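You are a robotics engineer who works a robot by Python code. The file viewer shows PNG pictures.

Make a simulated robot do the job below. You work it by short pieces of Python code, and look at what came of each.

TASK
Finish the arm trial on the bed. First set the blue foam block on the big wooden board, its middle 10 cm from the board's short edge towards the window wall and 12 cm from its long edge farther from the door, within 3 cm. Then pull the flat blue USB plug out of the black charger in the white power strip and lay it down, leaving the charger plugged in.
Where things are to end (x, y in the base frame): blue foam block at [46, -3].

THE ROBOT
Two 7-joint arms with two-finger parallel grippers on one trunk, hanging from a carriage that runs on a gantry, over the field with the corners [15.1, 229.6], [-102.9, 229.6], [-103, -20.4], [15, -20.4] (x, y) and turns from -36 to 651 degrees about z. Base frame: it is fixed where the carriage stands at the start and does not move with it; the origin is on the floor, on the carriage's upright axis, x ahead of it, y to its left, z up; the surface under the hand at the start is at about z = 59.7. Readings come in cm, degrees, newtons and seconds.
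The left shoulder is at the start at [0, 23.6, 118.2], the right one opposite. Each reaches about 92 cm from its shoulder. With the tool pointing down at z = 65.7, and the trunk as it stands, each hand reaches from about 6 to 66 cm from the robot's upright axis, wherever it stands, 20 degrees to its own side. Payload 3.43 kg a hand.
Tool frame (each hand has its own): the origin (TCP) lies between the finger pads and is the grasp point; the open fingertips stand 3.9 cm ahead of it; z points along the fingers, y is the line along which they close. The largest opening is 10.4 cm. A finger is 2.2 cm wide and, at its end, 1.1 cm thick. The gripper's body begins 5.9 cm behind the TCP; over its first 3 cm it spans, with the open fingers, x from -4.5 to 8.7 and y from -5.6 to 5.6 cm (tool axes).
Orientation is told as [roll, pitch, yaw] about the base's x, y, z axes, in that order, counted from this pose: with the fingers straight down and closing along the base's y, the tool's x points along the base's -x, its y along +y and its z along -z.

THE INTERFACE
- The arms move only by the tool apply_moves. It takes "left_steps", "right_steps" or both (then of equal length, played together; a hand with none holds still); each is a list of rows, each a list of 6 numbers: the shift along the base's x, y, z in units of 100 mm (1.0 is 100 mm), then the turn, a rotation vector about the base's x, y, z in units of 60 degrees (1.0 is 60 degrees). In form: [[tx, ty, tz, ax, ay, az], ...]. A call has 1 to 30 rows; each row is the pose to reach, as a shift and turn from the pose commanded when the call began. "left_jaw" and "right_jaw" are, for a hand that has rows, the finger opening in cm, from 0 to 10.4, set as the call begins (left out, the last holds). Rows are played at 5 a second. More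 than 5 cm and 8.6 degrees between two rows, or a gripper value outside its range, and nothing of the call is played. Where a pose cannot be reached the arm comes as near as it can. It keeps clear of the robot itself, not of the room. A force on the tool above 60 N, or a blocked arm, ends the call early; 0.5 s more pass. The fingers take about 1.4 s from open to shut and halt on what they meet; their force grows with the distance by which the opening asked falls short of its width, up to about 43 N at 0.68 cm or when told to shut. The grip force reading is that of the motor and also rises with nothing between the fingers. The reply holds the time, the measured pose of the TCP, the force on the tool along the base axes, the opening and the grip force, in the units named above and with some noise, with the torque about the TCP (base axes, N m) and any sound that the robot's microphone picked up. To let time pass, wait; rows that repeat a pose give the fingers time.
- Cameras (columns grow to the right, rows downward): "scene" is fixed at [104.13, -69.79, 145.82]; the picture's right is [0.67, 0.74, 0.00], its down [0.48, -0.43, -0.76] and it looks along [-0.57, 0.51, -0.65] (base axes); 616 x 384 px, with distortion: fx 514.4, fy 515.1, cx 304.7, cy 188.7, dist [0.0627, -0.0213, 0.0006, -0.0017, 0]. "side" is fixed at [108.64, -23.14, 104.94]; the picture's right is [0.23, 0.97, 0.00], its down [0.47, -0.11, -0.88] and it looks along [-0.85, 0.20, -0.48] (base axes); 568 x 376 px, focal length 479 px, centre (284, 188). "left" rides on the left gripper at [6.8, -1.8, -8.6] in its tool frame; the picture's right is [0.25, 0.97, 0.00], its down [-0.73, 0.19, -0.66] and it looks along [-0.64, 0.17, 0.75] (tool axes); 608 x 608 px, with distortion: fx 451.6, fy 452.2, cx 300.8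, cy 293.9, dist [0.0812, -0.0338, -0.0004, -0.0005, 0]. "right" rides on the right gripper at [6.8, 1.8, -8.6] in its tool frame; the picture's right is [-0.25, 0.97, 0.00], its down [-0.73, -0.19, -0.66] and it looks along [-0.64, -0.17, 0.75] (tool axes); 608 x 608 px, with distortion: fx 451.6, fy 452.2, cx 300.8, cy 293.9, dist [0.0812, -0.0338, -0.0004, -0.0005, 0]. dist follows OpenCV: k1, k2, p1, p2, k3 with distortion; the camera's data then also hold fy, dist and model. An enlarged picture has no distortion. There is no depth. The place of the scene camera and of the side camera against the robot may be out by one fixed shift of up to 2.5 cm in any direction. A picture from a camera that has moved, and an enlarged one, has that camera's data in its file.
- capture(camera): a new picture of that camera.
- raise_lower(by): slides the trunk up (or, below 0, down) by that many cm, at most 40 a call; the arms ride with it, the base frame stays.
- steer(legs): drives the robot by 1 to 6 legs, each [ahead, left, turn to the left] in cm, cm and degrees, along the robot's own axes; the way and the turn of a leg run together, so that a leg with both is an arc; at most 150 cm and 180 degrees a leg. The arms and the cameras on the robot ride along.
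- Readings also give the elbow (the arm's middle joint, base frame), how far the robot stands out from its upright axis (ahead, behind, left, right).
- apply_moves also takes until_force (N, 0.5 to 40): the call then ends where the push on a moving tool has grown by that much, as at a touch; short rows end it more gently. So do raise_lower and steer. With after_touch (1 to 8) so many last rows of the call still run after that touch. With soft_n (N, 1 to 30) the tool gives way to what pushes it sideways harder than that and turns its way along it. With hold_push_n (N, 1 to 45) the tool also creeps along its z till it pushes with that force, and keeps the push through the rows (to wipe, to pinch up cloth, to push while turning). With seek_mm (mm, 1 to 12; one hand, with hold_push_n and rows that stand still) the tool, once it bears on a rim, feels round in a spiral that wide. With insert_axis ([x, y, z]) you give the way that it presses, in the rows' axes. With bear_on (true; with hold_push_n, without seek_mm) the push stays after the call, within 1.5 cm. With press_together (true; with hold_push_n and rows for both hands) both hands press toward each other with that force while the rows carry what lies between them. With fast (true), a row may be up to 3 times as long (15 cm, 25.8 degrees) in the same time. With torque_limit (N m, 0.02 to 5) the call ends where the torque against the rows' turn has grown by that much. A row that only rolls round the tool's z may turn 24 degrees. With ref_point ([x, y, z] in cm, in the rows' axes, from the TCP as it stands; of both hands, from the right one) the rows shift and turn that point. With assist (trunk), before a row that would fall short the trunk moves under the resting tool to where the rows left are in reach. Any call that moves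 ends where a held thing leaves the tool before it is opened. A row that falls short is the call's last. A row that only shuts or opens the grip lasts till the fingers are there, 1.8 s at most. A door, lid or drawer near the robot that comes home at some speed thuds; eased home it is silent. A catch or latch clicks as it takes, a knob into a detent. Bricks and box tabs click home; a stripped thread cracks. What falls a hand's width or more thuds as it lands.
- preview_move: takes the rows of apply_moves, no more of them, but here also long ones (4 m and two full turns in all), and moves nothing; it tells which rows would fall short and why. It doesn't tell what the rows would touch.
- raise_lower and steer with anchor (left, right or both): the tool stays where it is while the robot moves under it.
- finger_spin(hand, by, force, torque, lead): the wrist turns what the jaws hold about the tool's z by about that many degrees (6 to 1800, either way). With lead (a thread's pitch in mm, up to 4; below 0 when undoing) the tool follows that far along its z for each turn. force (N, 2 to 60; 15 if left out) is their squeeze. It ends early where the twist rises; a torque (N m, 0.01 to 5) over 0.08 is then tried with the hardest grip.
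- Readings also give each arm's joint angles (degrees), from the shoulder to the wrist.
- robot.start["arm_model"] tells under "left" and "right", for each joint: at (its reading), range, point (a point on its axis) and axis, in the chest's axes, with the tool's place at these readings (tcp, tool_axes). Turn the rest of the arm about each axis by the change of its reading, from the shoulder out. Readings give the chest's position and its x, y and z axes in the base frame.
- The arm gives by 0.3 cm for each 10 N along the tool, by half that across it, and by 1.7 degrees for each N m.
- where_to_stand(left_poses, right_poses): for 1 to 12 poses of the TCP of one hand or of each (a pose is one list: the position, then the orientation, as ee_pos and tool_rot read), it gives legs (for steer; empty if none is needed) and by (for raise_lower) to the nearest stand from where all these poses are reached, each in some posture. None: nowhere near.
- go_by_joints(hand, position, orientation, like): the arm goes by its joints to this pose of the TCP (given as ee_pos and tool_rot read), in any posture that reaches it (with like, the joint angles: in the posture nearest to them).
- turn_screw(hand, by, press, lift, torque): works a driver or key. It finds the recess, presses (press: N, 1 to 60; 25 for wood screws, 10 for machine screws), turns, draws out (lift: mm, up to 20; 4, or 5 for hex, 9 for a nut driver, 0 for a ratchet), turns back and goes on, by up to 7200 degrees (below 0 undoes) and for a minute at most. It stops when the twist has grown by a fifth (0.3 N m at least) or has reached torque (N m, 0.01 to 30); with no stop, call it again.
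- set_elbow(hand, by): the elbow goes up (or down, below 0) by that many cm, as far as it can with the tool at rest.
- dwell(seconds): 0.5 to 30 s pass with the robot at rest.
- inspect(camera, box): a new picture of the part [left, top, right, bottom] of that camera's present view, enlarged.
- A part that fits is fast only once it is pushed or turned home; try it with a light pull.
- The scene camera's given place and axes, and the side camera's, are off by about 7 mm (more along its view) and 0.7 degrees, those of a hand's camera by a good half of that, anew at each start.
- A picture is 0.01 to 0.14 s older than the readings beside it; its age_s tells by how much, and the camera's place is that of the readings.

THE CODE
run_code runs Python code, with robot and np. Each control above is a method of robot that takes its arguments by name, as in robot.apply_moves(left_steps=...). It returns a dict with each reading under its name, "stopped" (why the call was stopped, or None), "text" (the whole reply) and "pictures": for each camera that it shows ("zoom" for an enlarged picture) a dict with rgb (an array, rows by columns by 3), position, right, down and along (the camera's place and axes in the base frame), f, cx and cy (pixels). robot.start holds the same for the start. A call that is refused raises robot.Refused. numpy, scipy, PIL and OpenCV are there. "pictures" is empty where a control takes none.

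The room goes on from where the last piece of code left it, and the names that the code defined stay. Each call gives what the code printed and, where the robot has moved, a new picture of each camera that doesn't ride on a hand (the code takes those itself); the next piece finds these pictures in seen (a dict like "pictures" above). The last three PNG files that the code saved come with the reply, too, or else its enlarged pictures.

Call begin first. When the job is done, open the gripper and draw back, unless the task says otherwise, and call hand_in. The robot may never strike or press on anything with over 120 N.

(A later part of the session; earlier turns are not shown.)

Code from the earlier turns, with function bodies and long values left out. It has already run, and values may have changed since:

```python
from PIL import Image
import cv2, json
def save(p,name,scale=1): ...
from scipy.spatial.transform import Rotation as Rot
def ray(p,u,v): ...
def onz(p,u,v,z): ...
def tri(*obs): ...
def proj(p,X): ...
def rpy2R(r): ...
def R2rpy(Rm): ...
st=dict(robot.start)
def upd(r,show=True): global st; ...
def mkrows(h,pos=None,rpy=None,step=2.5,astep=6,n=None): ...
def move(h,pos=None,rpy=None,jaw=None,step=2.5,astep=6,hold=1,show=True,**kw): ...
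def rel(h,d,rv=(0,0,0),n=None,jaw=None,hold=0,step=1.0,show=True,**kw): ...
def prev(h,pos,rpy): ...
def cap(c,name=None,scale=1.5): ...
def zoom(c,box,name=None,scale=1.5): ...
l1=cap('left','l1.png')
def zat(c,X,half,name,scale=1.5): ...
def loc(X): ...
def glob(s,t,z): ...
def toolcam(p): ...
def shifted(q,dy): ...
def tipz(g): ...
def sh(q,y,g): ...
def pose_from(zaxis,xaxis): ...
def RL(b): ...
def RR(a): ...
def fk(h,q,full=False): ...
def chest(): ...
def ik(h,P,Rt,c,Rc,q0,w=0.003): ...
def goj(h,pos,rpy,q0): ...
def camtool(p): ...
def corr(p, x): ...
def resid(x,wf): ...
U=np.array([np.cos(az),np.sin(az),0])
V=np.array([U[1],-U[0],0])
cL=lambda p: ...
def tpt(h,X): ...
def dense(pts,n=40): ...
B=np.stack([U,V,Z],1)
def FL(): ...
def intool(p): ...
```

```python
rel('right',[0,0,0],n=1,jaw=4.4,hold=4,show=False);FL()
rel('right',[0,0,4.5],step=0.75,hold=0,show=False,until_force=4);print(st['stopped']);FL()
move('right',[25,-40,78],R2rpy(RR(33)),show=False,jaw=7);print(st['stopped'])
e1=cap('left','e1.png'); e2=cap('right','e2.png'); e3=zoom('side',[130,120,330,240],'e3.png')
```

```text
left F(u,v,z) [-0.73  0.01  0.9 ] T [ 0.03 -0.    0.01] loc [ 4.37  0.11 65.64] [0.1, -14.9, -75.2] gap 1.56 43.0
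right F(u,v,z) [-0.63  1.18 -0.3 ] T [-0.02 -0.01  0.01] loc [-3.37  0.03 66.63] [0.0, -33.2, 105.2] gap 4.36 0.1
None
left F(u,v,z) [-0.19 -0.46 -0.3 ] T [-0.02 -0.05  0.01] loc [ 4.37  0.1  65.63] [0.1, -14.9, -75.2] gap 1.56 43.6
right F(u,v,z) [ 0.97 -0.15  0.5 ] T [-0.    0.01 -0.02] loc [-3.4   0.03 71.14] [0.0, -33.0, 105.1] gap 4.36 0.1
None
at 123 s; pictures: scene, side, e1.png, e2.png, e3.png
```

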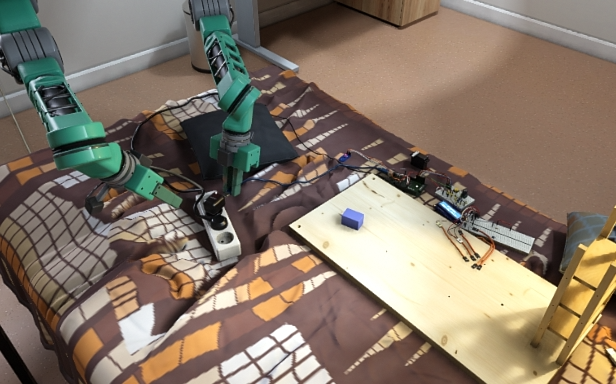

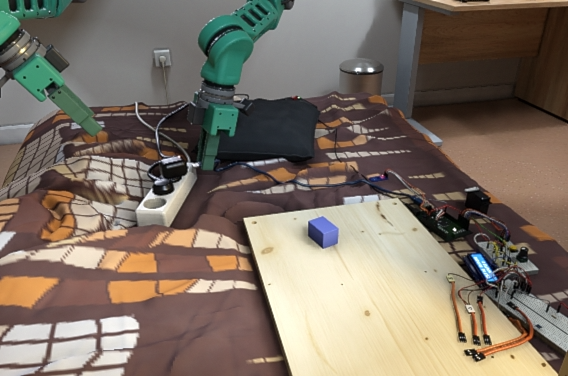

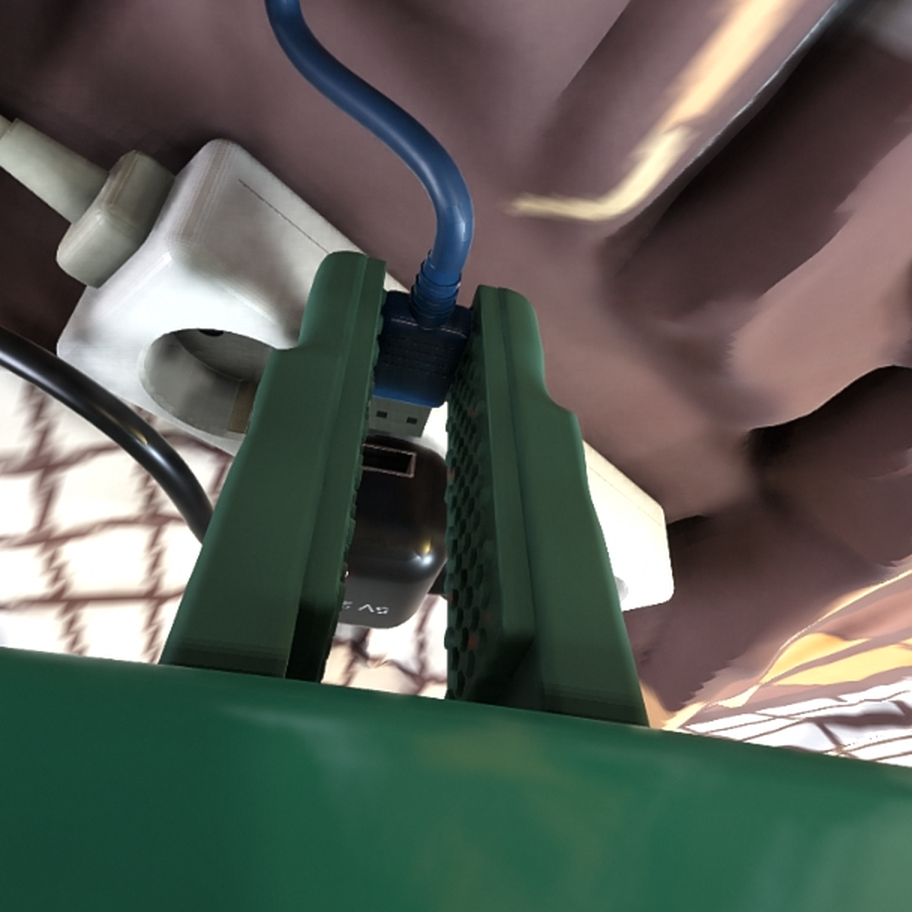

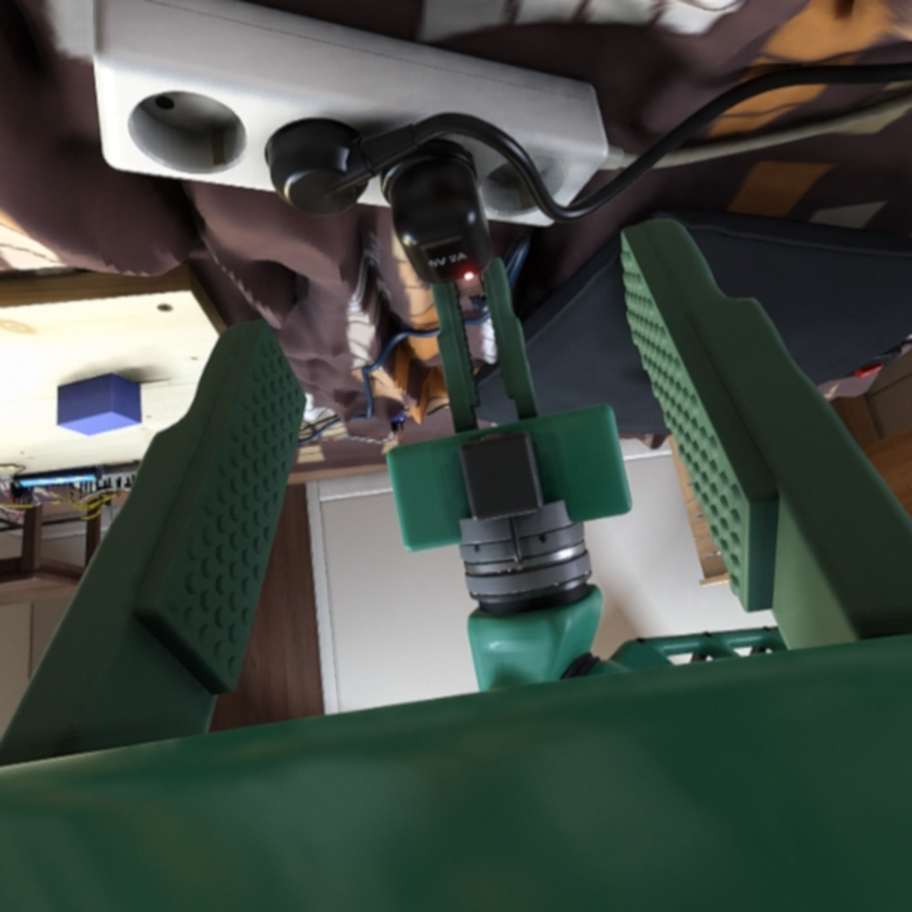

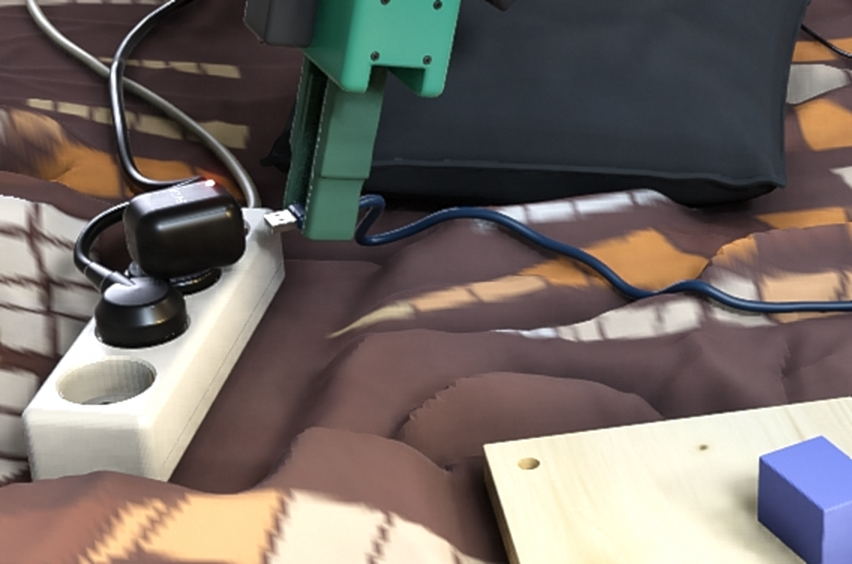

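```python
for nm,a,b in (('tip',(437,234),(505,207)),('bend',(472,222),(610,212)),('seg',(480,180),(672,130))):
    X,e=tri((cL(l1),a[0]/1.5,a[1]/1.5),(cL(e1),b[0]/1.5,b[1]/1.5));print(nm,X,loc(X),e)
# strip's bottom edge, on the assumption of z=58.4
for uv in ((310,241),(600,411)): print('strip',loc(onz(cL(l1),uv[0]/1.5,uv[1]/1.5,58.7)))
im=np.array(l1['rgb']).astype(np.uint8);im=cv2.resize(np.clip(255*(im/255.)**0.6,0,255).astype(np.uint8),None,fx=3,fy=3,interpolation=cv2.INTER_CUBIC)
for s in range(0,11,2):
    for t in range(-6,9,2):
        u,v=proj(cL(l1),glob(s,t,58.6))[0]*3
        cv2.circle(im,(int(u),int(v)),3,(0,255,0),-1);cv2.putText(im,f'{s},{t}',(int(u)+3,int(v)-3),0,0.4,(255,255,0),1)
Image.fromarray(im[100:900,450:1350]).save('m.png')
```

```text
tip [ 22.81 -20.22  58.  ] [ 2.87  1.74 58.  ] [0.0, 0.0]
bend [ 24.17 -18.43  59.46] [ 4.24  3.52 59.46] [0.16, 0.16]
seg [ 23.96 -16.44  59.54] [ 6.22  3.83 59.54] [0.18, 0.18]
strip [ 2.89 -4.45 58.7 ]
strip [-8.   11.17 58.7 ]
at 123 s; pictures: m.png
```

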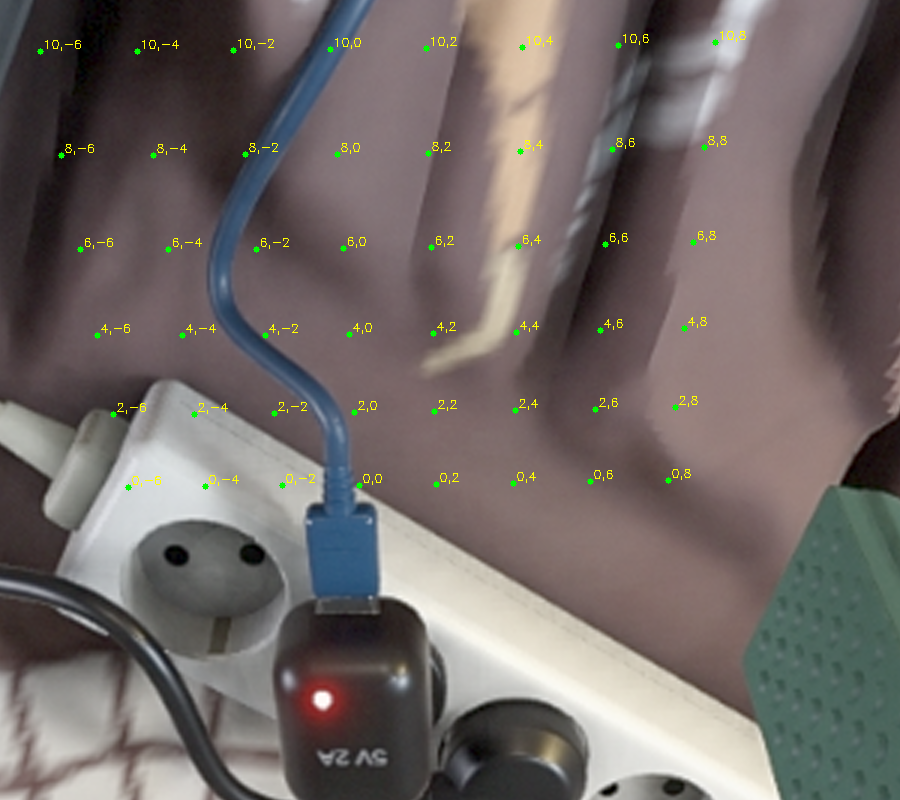

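```python
Rl=Rot.from_euler('z',10,degrees=True).as_matrix()@RL(8)
def ltip(s,t,z): return glob(s,t,z)-Rl[:,2]*tipz(1.56)
move('left',ltip(4.7,0.3,63.0),R2rpy(Rl),step=0.5,astep=3,show=False);FL()
move('left',ltip(4.7,0.3,60.3),R2rpy(Rl),step=0.5,show=False,until_force=3);print(st['stopped']);FL()
e1=cap('left','e1.png'); e3=zoom('side',[130,130,290,235],'e3.png')
```

```text
left F(u,v,z) [-0.04 -0.63  0.6 ] T [ 0.03 -0.01  0.  ] loc [ 5.    0.47 65.28] [-0.2, -8.1, -65.1] gap 1.56 43.3
right F(u,v,z) [-0.04  0.92  0.5 ] T [0.01 0.03 0.  ] loc [-16.4   -1.39  78.04] [0.0, -33.0, 105.1] gap 6.96 0.0
None
left F(u,v,z) [-1.39  0.56  0.  ] T [0.   0.02 0.  ] loc [ 5.03  0.29 62.29] [-0.2, -7.9, -65.2] gap 1.56 42.8
right F(u,v,z) [-0.08  0.29  0.4 ] T [-0.    0.05 -0.03] loc [-16.43  -1.37  78.05] [0.0, -33.0, 105.1] gap 6.96 0.0
at 126 s; pictures: scene, side, e1.png, e3.png
```

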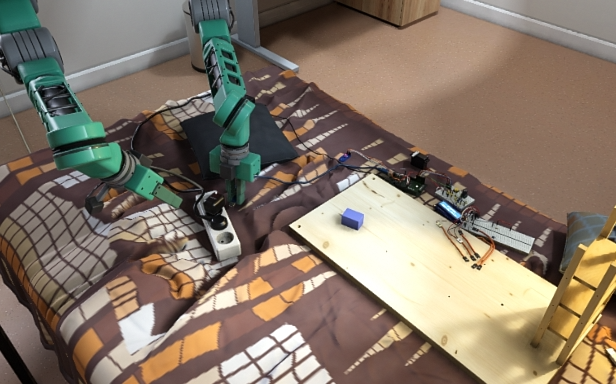

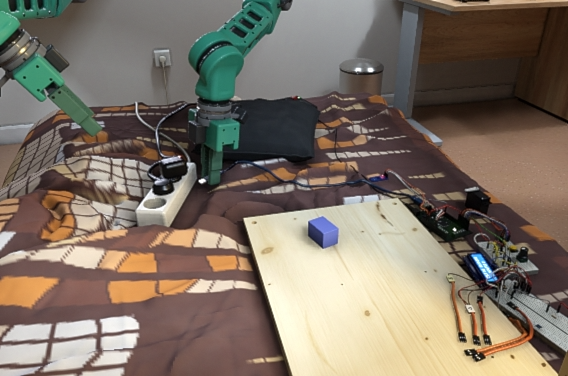

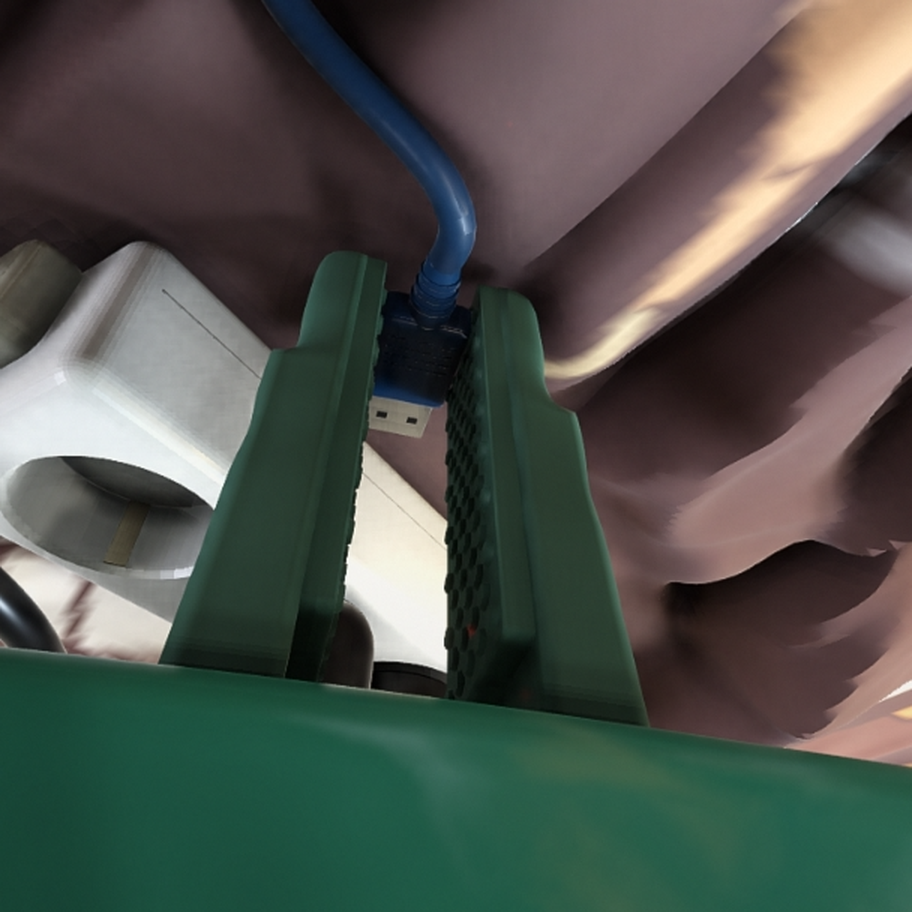

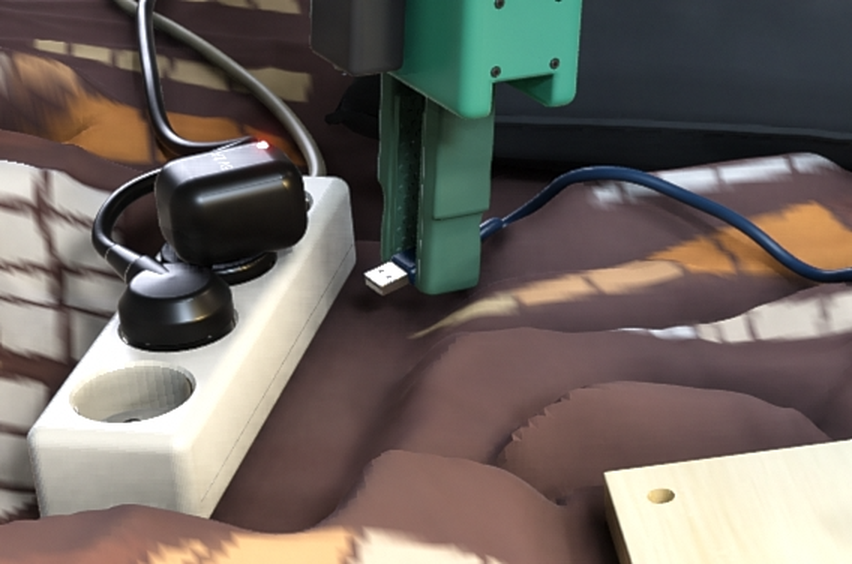

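```python
r=rel('left',[0,0,-2.4],n=16,show=False,until_force=2.5);print(r['stopped']);FL()
upd(robot.dwell(seconds=0.6),False);FL()
e1=cap('left','e1.png'); e3=zoom('side',[160,150,260,216],'e3.png')
```

```text
stopped in row 3 (left hand): the force on the tool changed by as much as was asked; the commanded pose now lies on the row's line, as far along as the tool got
left F(u,v,z) [-0.36 -0.2   0.9 ] T [0.01 0.04 0.01] loc [ 4.82  0.23 62.38] [-0.2, -7.9, -65.1] gap 1.56 43.0
right F(u,v,z) [0. 0. 0.] T [ 0.01 -0.05 -0.02] loc [-16.41  -1.37  78.05] [0.0, -33.0, 105.1] gap 6.96 0.1
left F(u,v,z) [-1.59  0.51  0.6 ] T [0.   0.02 0.04] loc [ 5.06  0.39 62.49] [-0.2, -7.9, -65.1] gap 1.56 42.8
right F(u,v,z) [ 0.66 -0.13  0.4 ] T [-0.01  0.01 -0.03] loc [-16.42  -1.38  78.05] [0.0, -33.0, 105.1] gap 6.96 0.2
at 127 s; pictures: scene, side, e1.png, e3.png
```

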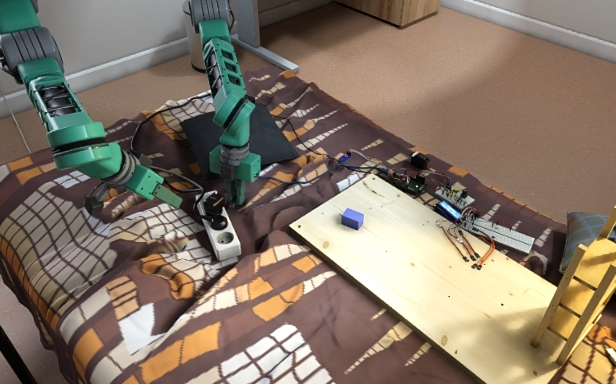

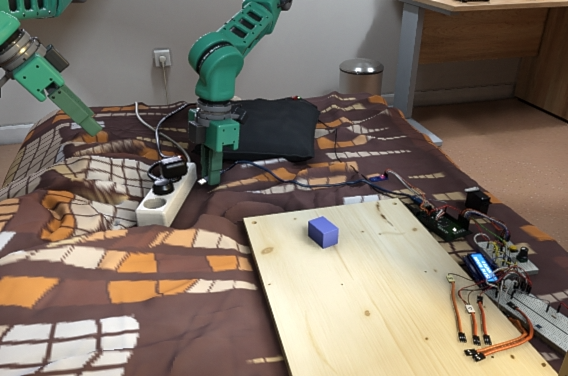

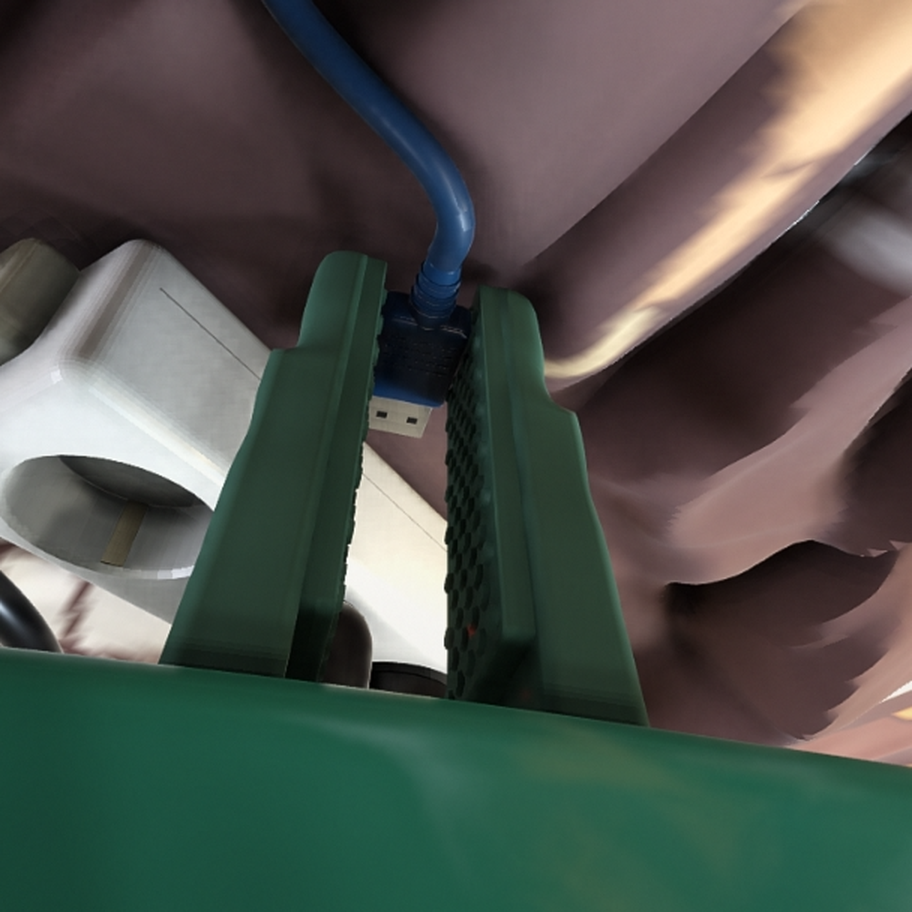

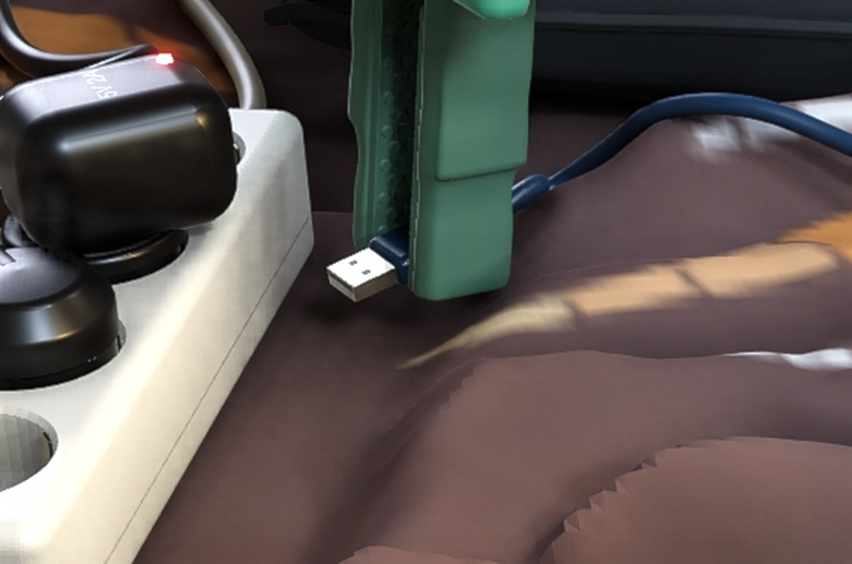

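```python
Rl=Rot.from_euler('z',15,degrees=True).as_matrix()@RL(0)
move('left',ltip(4.2,0.3,60.1),R2rpy(Rl),step=0.3,astep=2,show=False,hold=2);FL()
for i in range(6):
    r=rel('left',[0,0,-0.3],n=1,hold=2,show=False);F=np.array(st['left_force']);print(r['stopped'],F@B,loc(tpt('left',[0,0,tipz(1.56)])))
    if np.linalg.norm(F)>2.5: break
e1=cap('left','e1.png'); e3=zoom('side',[150,130,270,210],'e3.png')
```

```text
left F(u,v,z) [-0.49 -0.86 -0.8 ] T [0.02 0.01 0.  ] loc [ 4.13  0.11 62.25] [0.4, 0.1, -59.7] gap 1.56 42.6
right F(u,v,z) [ 0.01 -0.82 -0.3 ] T [ 0.01  0.   -0.04] loc [-16.4   -1.38  78.04] [0.0, -33.0, 105.1] gap 6.96 0.2
None [ 0.07  0.12 -0.4 ] [ 4.1   0.19 59.67]
None [ 1.87 -3.12  7.2 ] [ 4.08  0.2  59.63]
at 131 s; pictures: scene, side, e1.png, e3.png
```

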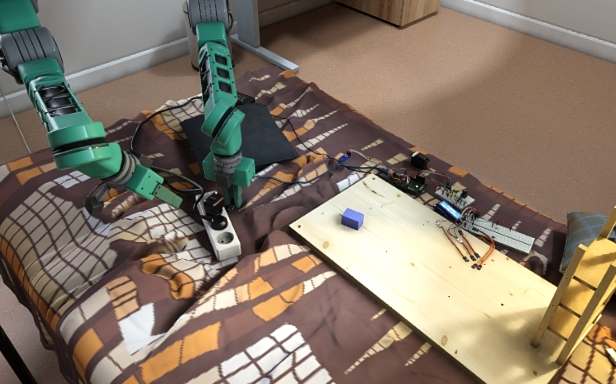

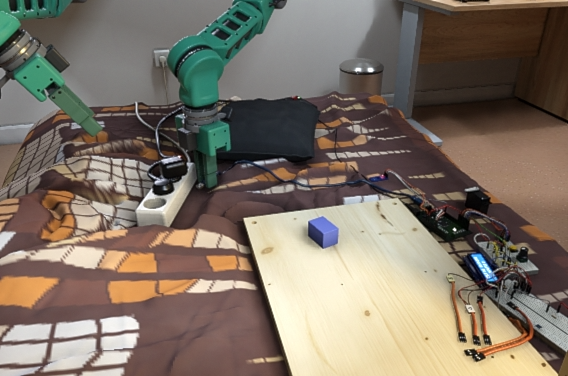

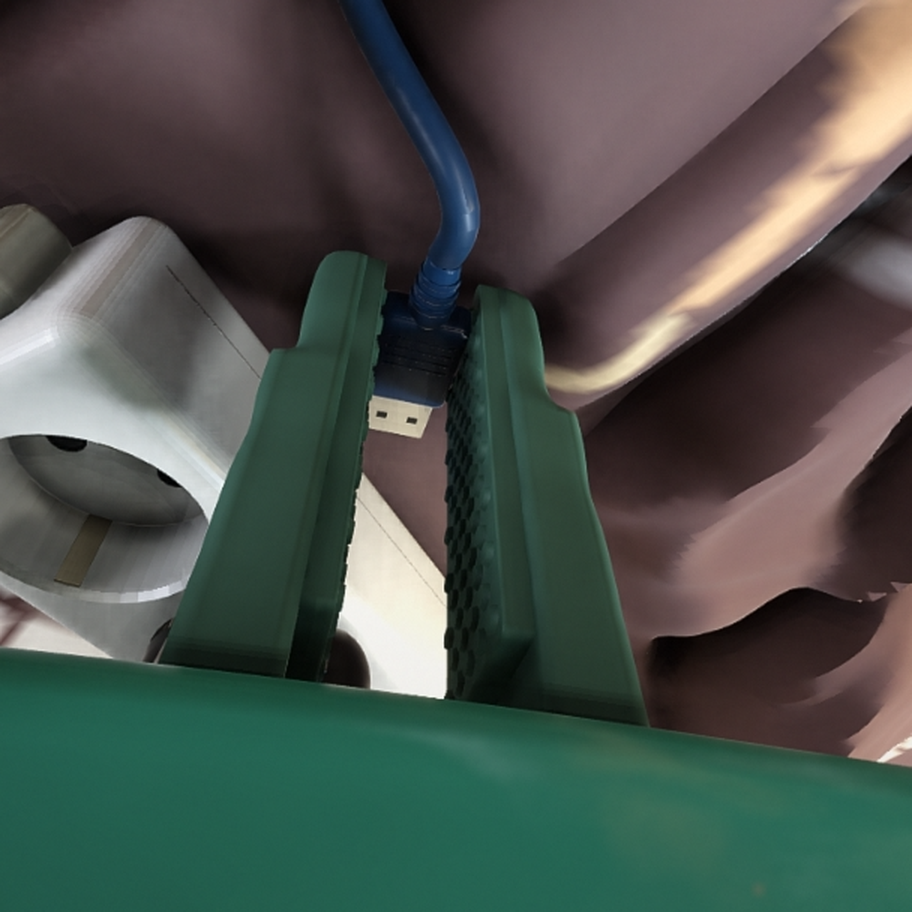

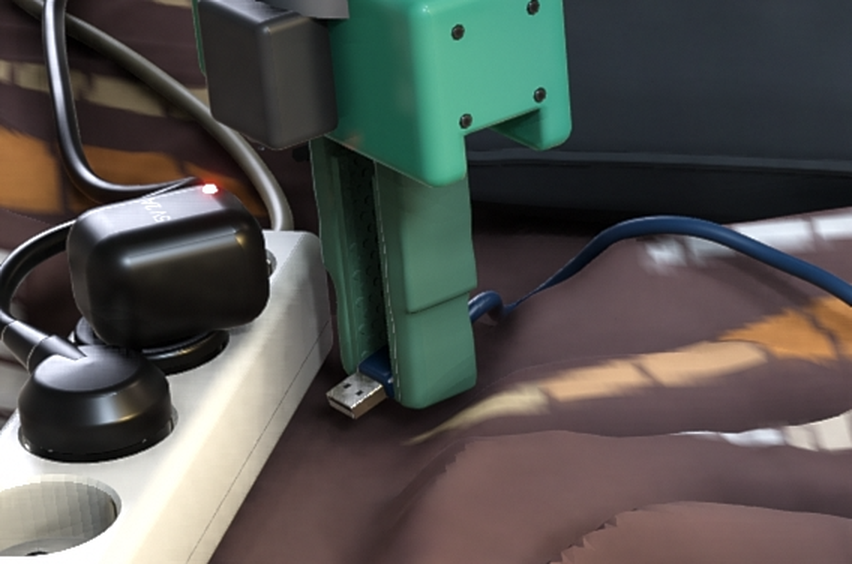

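```python
rel('left',[0,0,0.5],n=1,hold=1,show=False)
rel('left',U*0.2-V*0.9,n=3,hold=1,show=False);FL()
for i in range(10):
    r=rel('left',[0,0,-0.2],n=1,hold=2,show=False);F=np.array(st['left_force']);print(r['stopped'],F@B,loc(tpt('left',[0,0,tipz(1.56)])))
    if np.linalg.norm(F)>2.2: break
e1=cap('left','e1.png'); e3=zoom('side',[150,130,270,210],'e3.png')
```

```text
left F(u,v,z) [-0.17 -0.15 -0.3 ] T [-0.02  0.03 -0.03] loc [ 4.5  -0.82 62.23] [0.3, 0.0, -59.8] gap 1.56 43.2
right F(u,v,z) [-0.26 -0.59  0.4 ] T [-0.02 -0.01  0.  ] loc [-16.4   -1.38  78.04] [0.0, -33.1, 105.1] gap 6.96 0.1
None [-0.15  0.17  0.3 ] [ 4.44 -0.67 59.65]
None [-1.14  0.01 -0.1 ] [ 4.27 -0.76 59.45]
None [0.09 0.44 2.2 ] [ 4.37 -0.71 59.49]
at 134 s; pictures: scene, side, e1.png, e3.png
```

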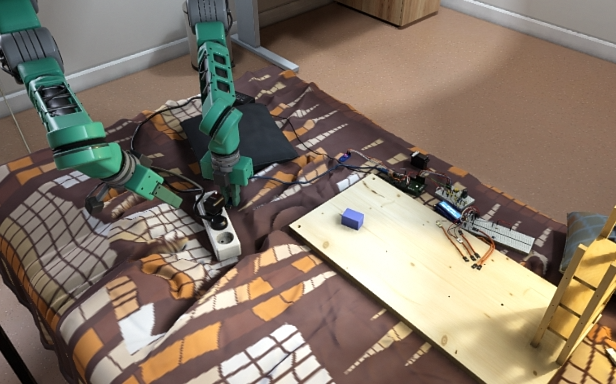

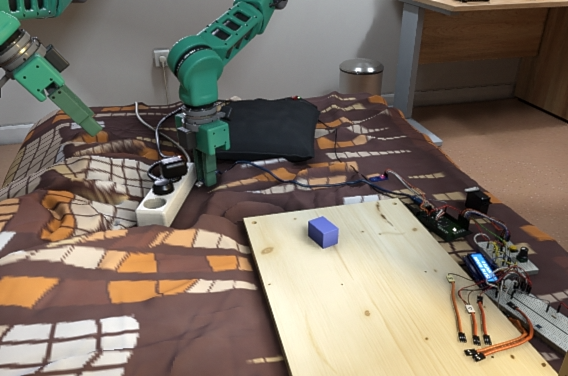

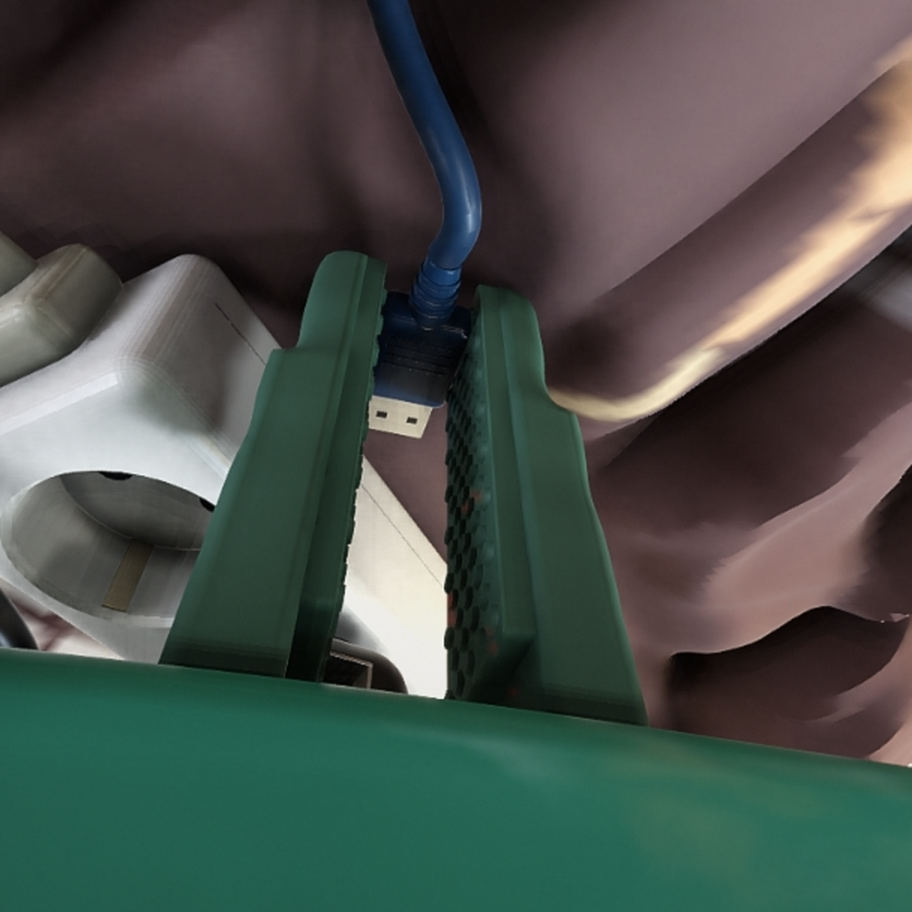

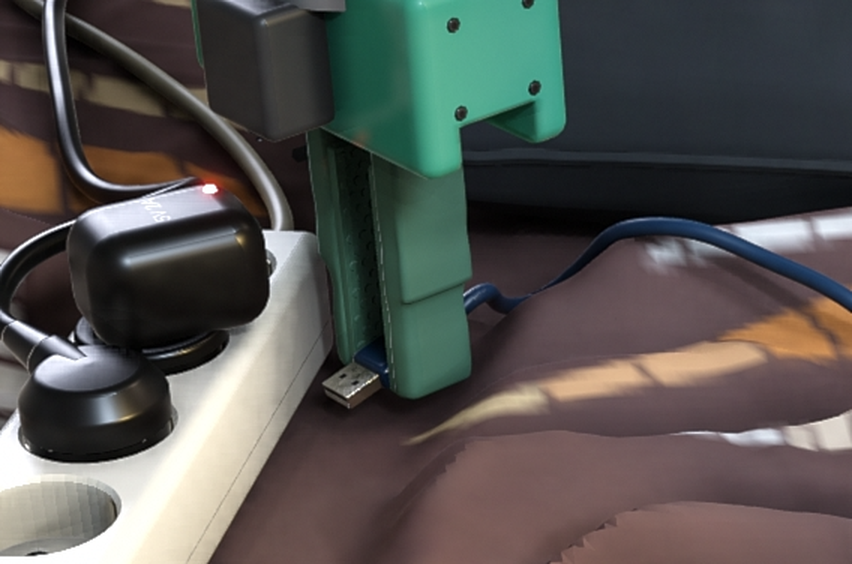

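```python
rel('left',[0,0,0.15],n=1,hold=1,show=False)
r=rel('left',[0,0,0.05],n=1,hold=5,jaw=2.3);FL()
e1=cap('left','e1.png'); e3=zoom('side',[150,130,270,210],'e3.png')
```

```text
t 136.7 stopped None
  left [ 19.93 -19.63  61.96] [  0.2  -0.1 -59.8] F [-2.6 -1.2  3.6] T [0.   0.   0.07] gap 2.22 gf 0.1 elb [-11.  -0.  93.]
  right [ 24.74 -39.69  78.04] [ -0.1 -32.8 105. ] F [-0.4  0.6 -0.7] T [ 0.01 -0.03  0.03] gap 6.96 gf 0.0 elb [ -9. -44.  96.]
  | left joints allow a turn about the tool's z of: [170.0, -170.0]
left F(u,v,z) [-0.49 -2.82  3.6 ] T [0.   0.   0.07] loc [ 4.18 -0.89 61.96] [0.2, -0.1, -59.8] gap 2.22 0.1
right F(u,v,z) [ 0.68 -0.23 -0.7 ] T [-0.03  0.    0.03] loc [-16.44  -1.43  78.04] [-0.1, -32.8, 105.0] gap 6.96 0.0
at 137 s; pictures: scene, side, e1.png, e3.png
```

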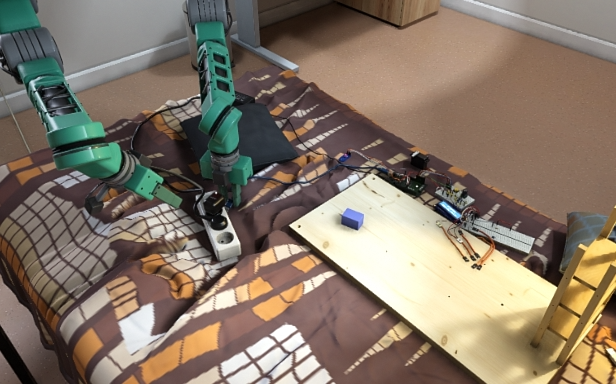

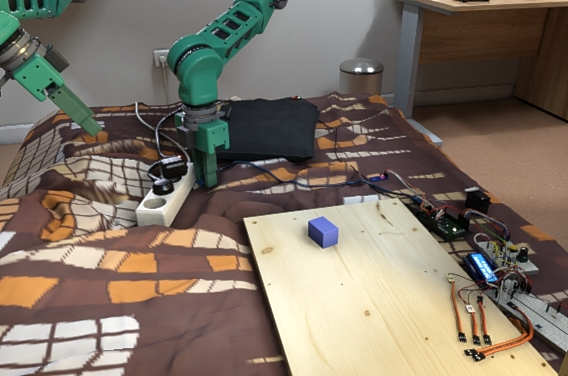

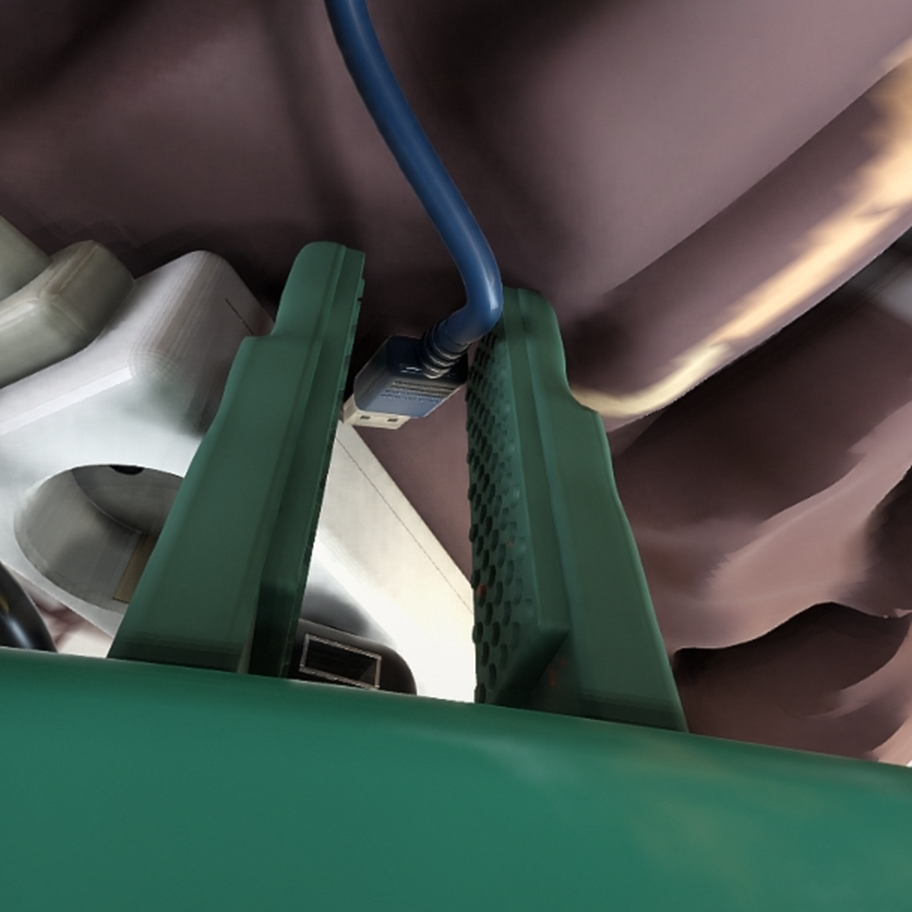

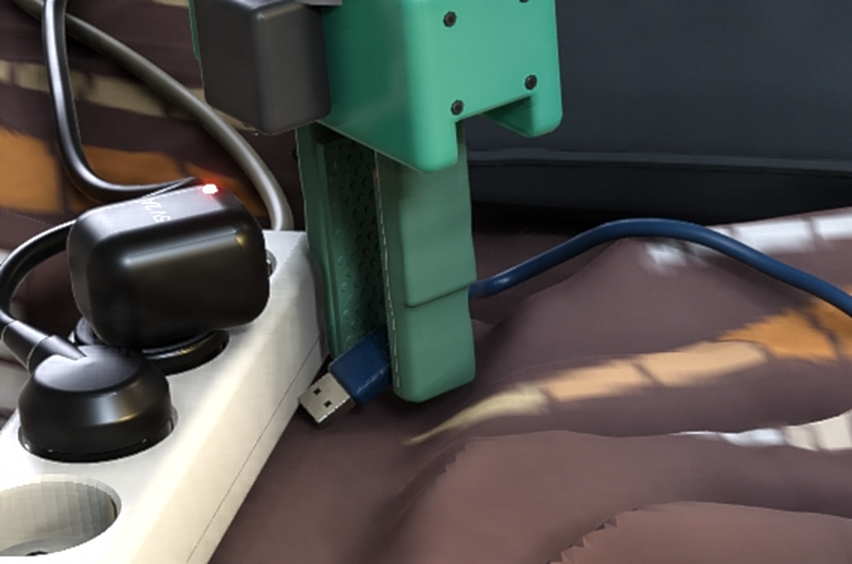

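```python
r=rel('left',[0,0,1.0],n=4,hold=0,show=False);FL()
r=rel('left',np.array([0,0,5.0])+V*0.5,n=10,hold=1,jaw=2.8,show=False);FL()
r=rel('left',np.array([0,0,3.0]),n=3,hold=1,jaw=7,show=False)
upd(robot.dwell(seconds=1.5))
e1=cap('left','e1.png'); e3=zoom('side',[150,140,270,220],'e3.png'); e2=zoom('scene',[195,165,285,225],'e2.png')
```

```text
left F(u,v,z) [0.42 0.73 0.  ] T [0.02 0.01 0.01] loc [ 4.32 -0.89 63.02] [0.4, -0.1, -59.8] gap 2.25 0.1
right F(u,v,z) [-0.24  0.14  0.  ] T [-0.01 -0.01  0.02] loc [-16.41  -1.39  78.04] [0.0, -33.1, 105.0] gap 6.96 0.0
left F(u,v,z) [0.  0.  0.7] T [ 0.02 -0.    0.01] loc [ 4.15 -0.44 67.86] [0.4, -0.1, -59.8] gap 2.79 0.2
right F(u,v,z) [0.04 0.63 0.5 ] T [ 0.    0.   -0.02] loc [-16.4   -1.37  78.05] [0.0, -33.1, 105.0] gap 6.96 0.1
t 143.0 stopped None
  left [ 20.37 -19.4   70.79] [  0.3  -0.2 -59.9] F [-0.8  0.1 -0.2] T [-0.04  0.01 -0.01] gap 7.01 gf 0.0 elb [-12.   0.  94.]
  right [ 24.78 -39.64  78.04] [  0.  -33.1 105.1] F [0.5 0.  0.7] T [0.03 0.01 0.02] gap 6.96 gf 0.0 elb [ -9. -44.  96.]
at 143 s; pictures: scene, side, e1.png, e3.png, e2.png
```

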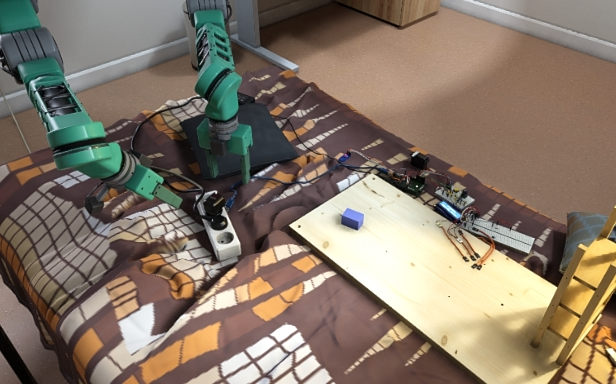

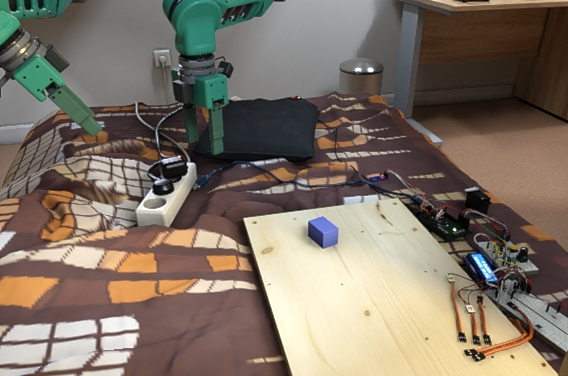

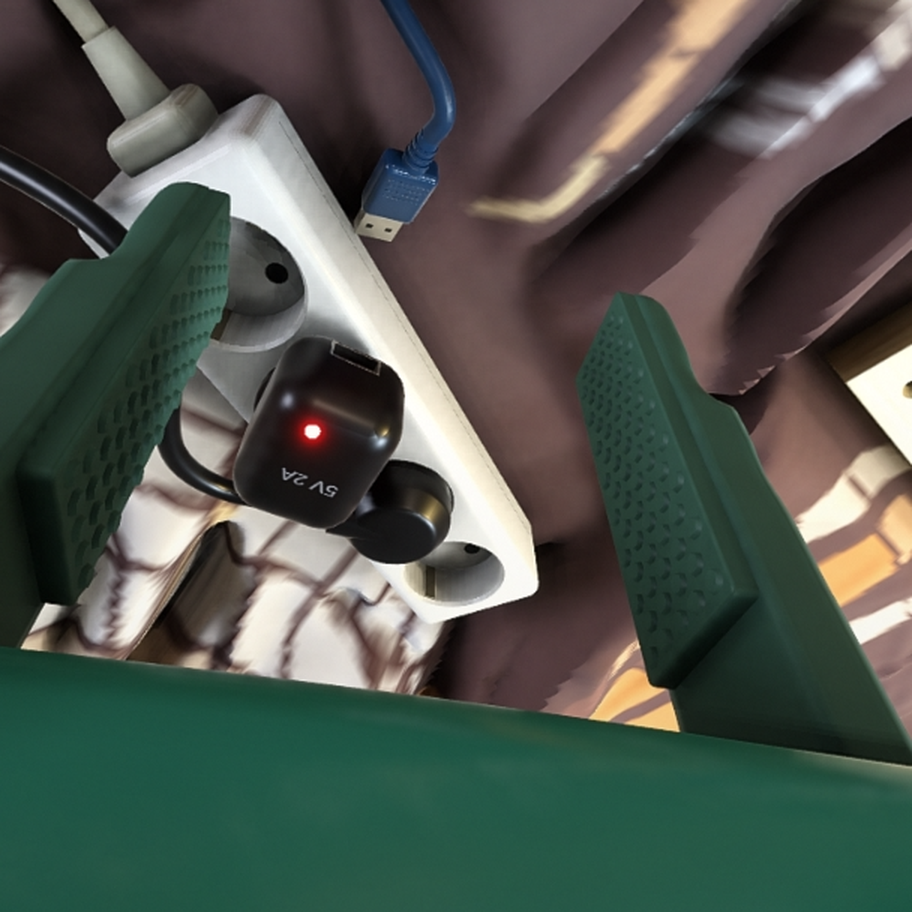

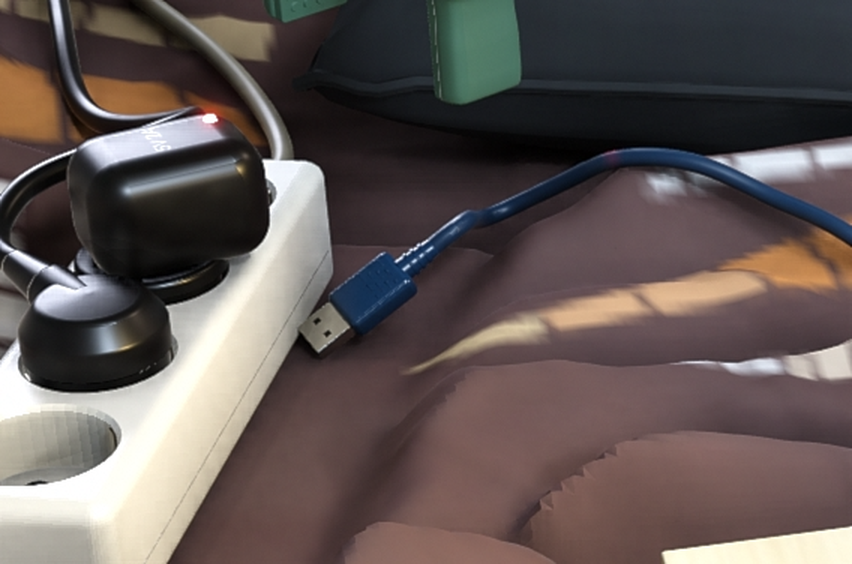

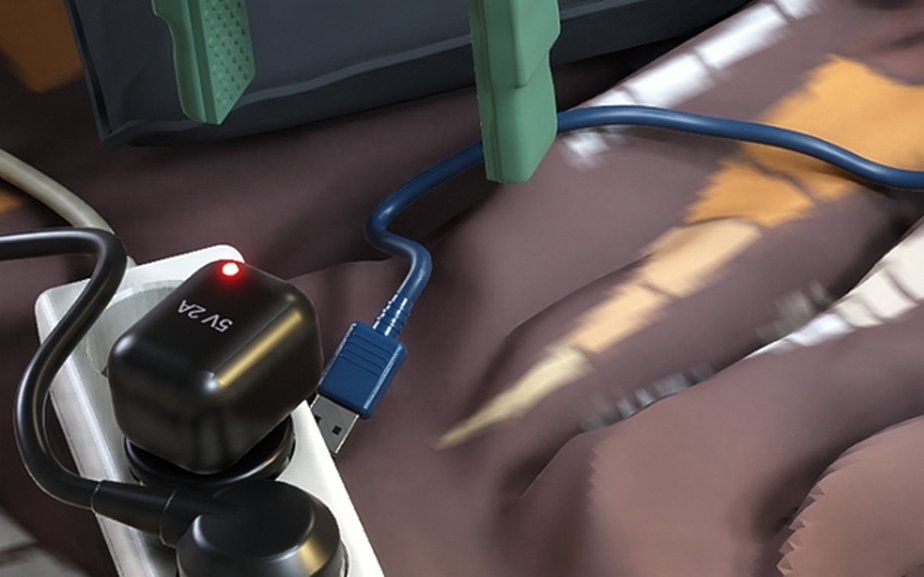

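```python
T=glob(2.3,-1,59.5)
g1=zat('left',T,70,'g1.png')
move('left',[23,-19,72],[0,0,-150],show=False,hold=3,jaw=9);print(st['stopped'])
g2=zat('left',T,70,'g2.png')
g3=zoom('side',[180,165,244,207],'g3.png')
```

```text
None
at 147 s; pictures: scene, side, g1.png, g2.png, g3.png
```

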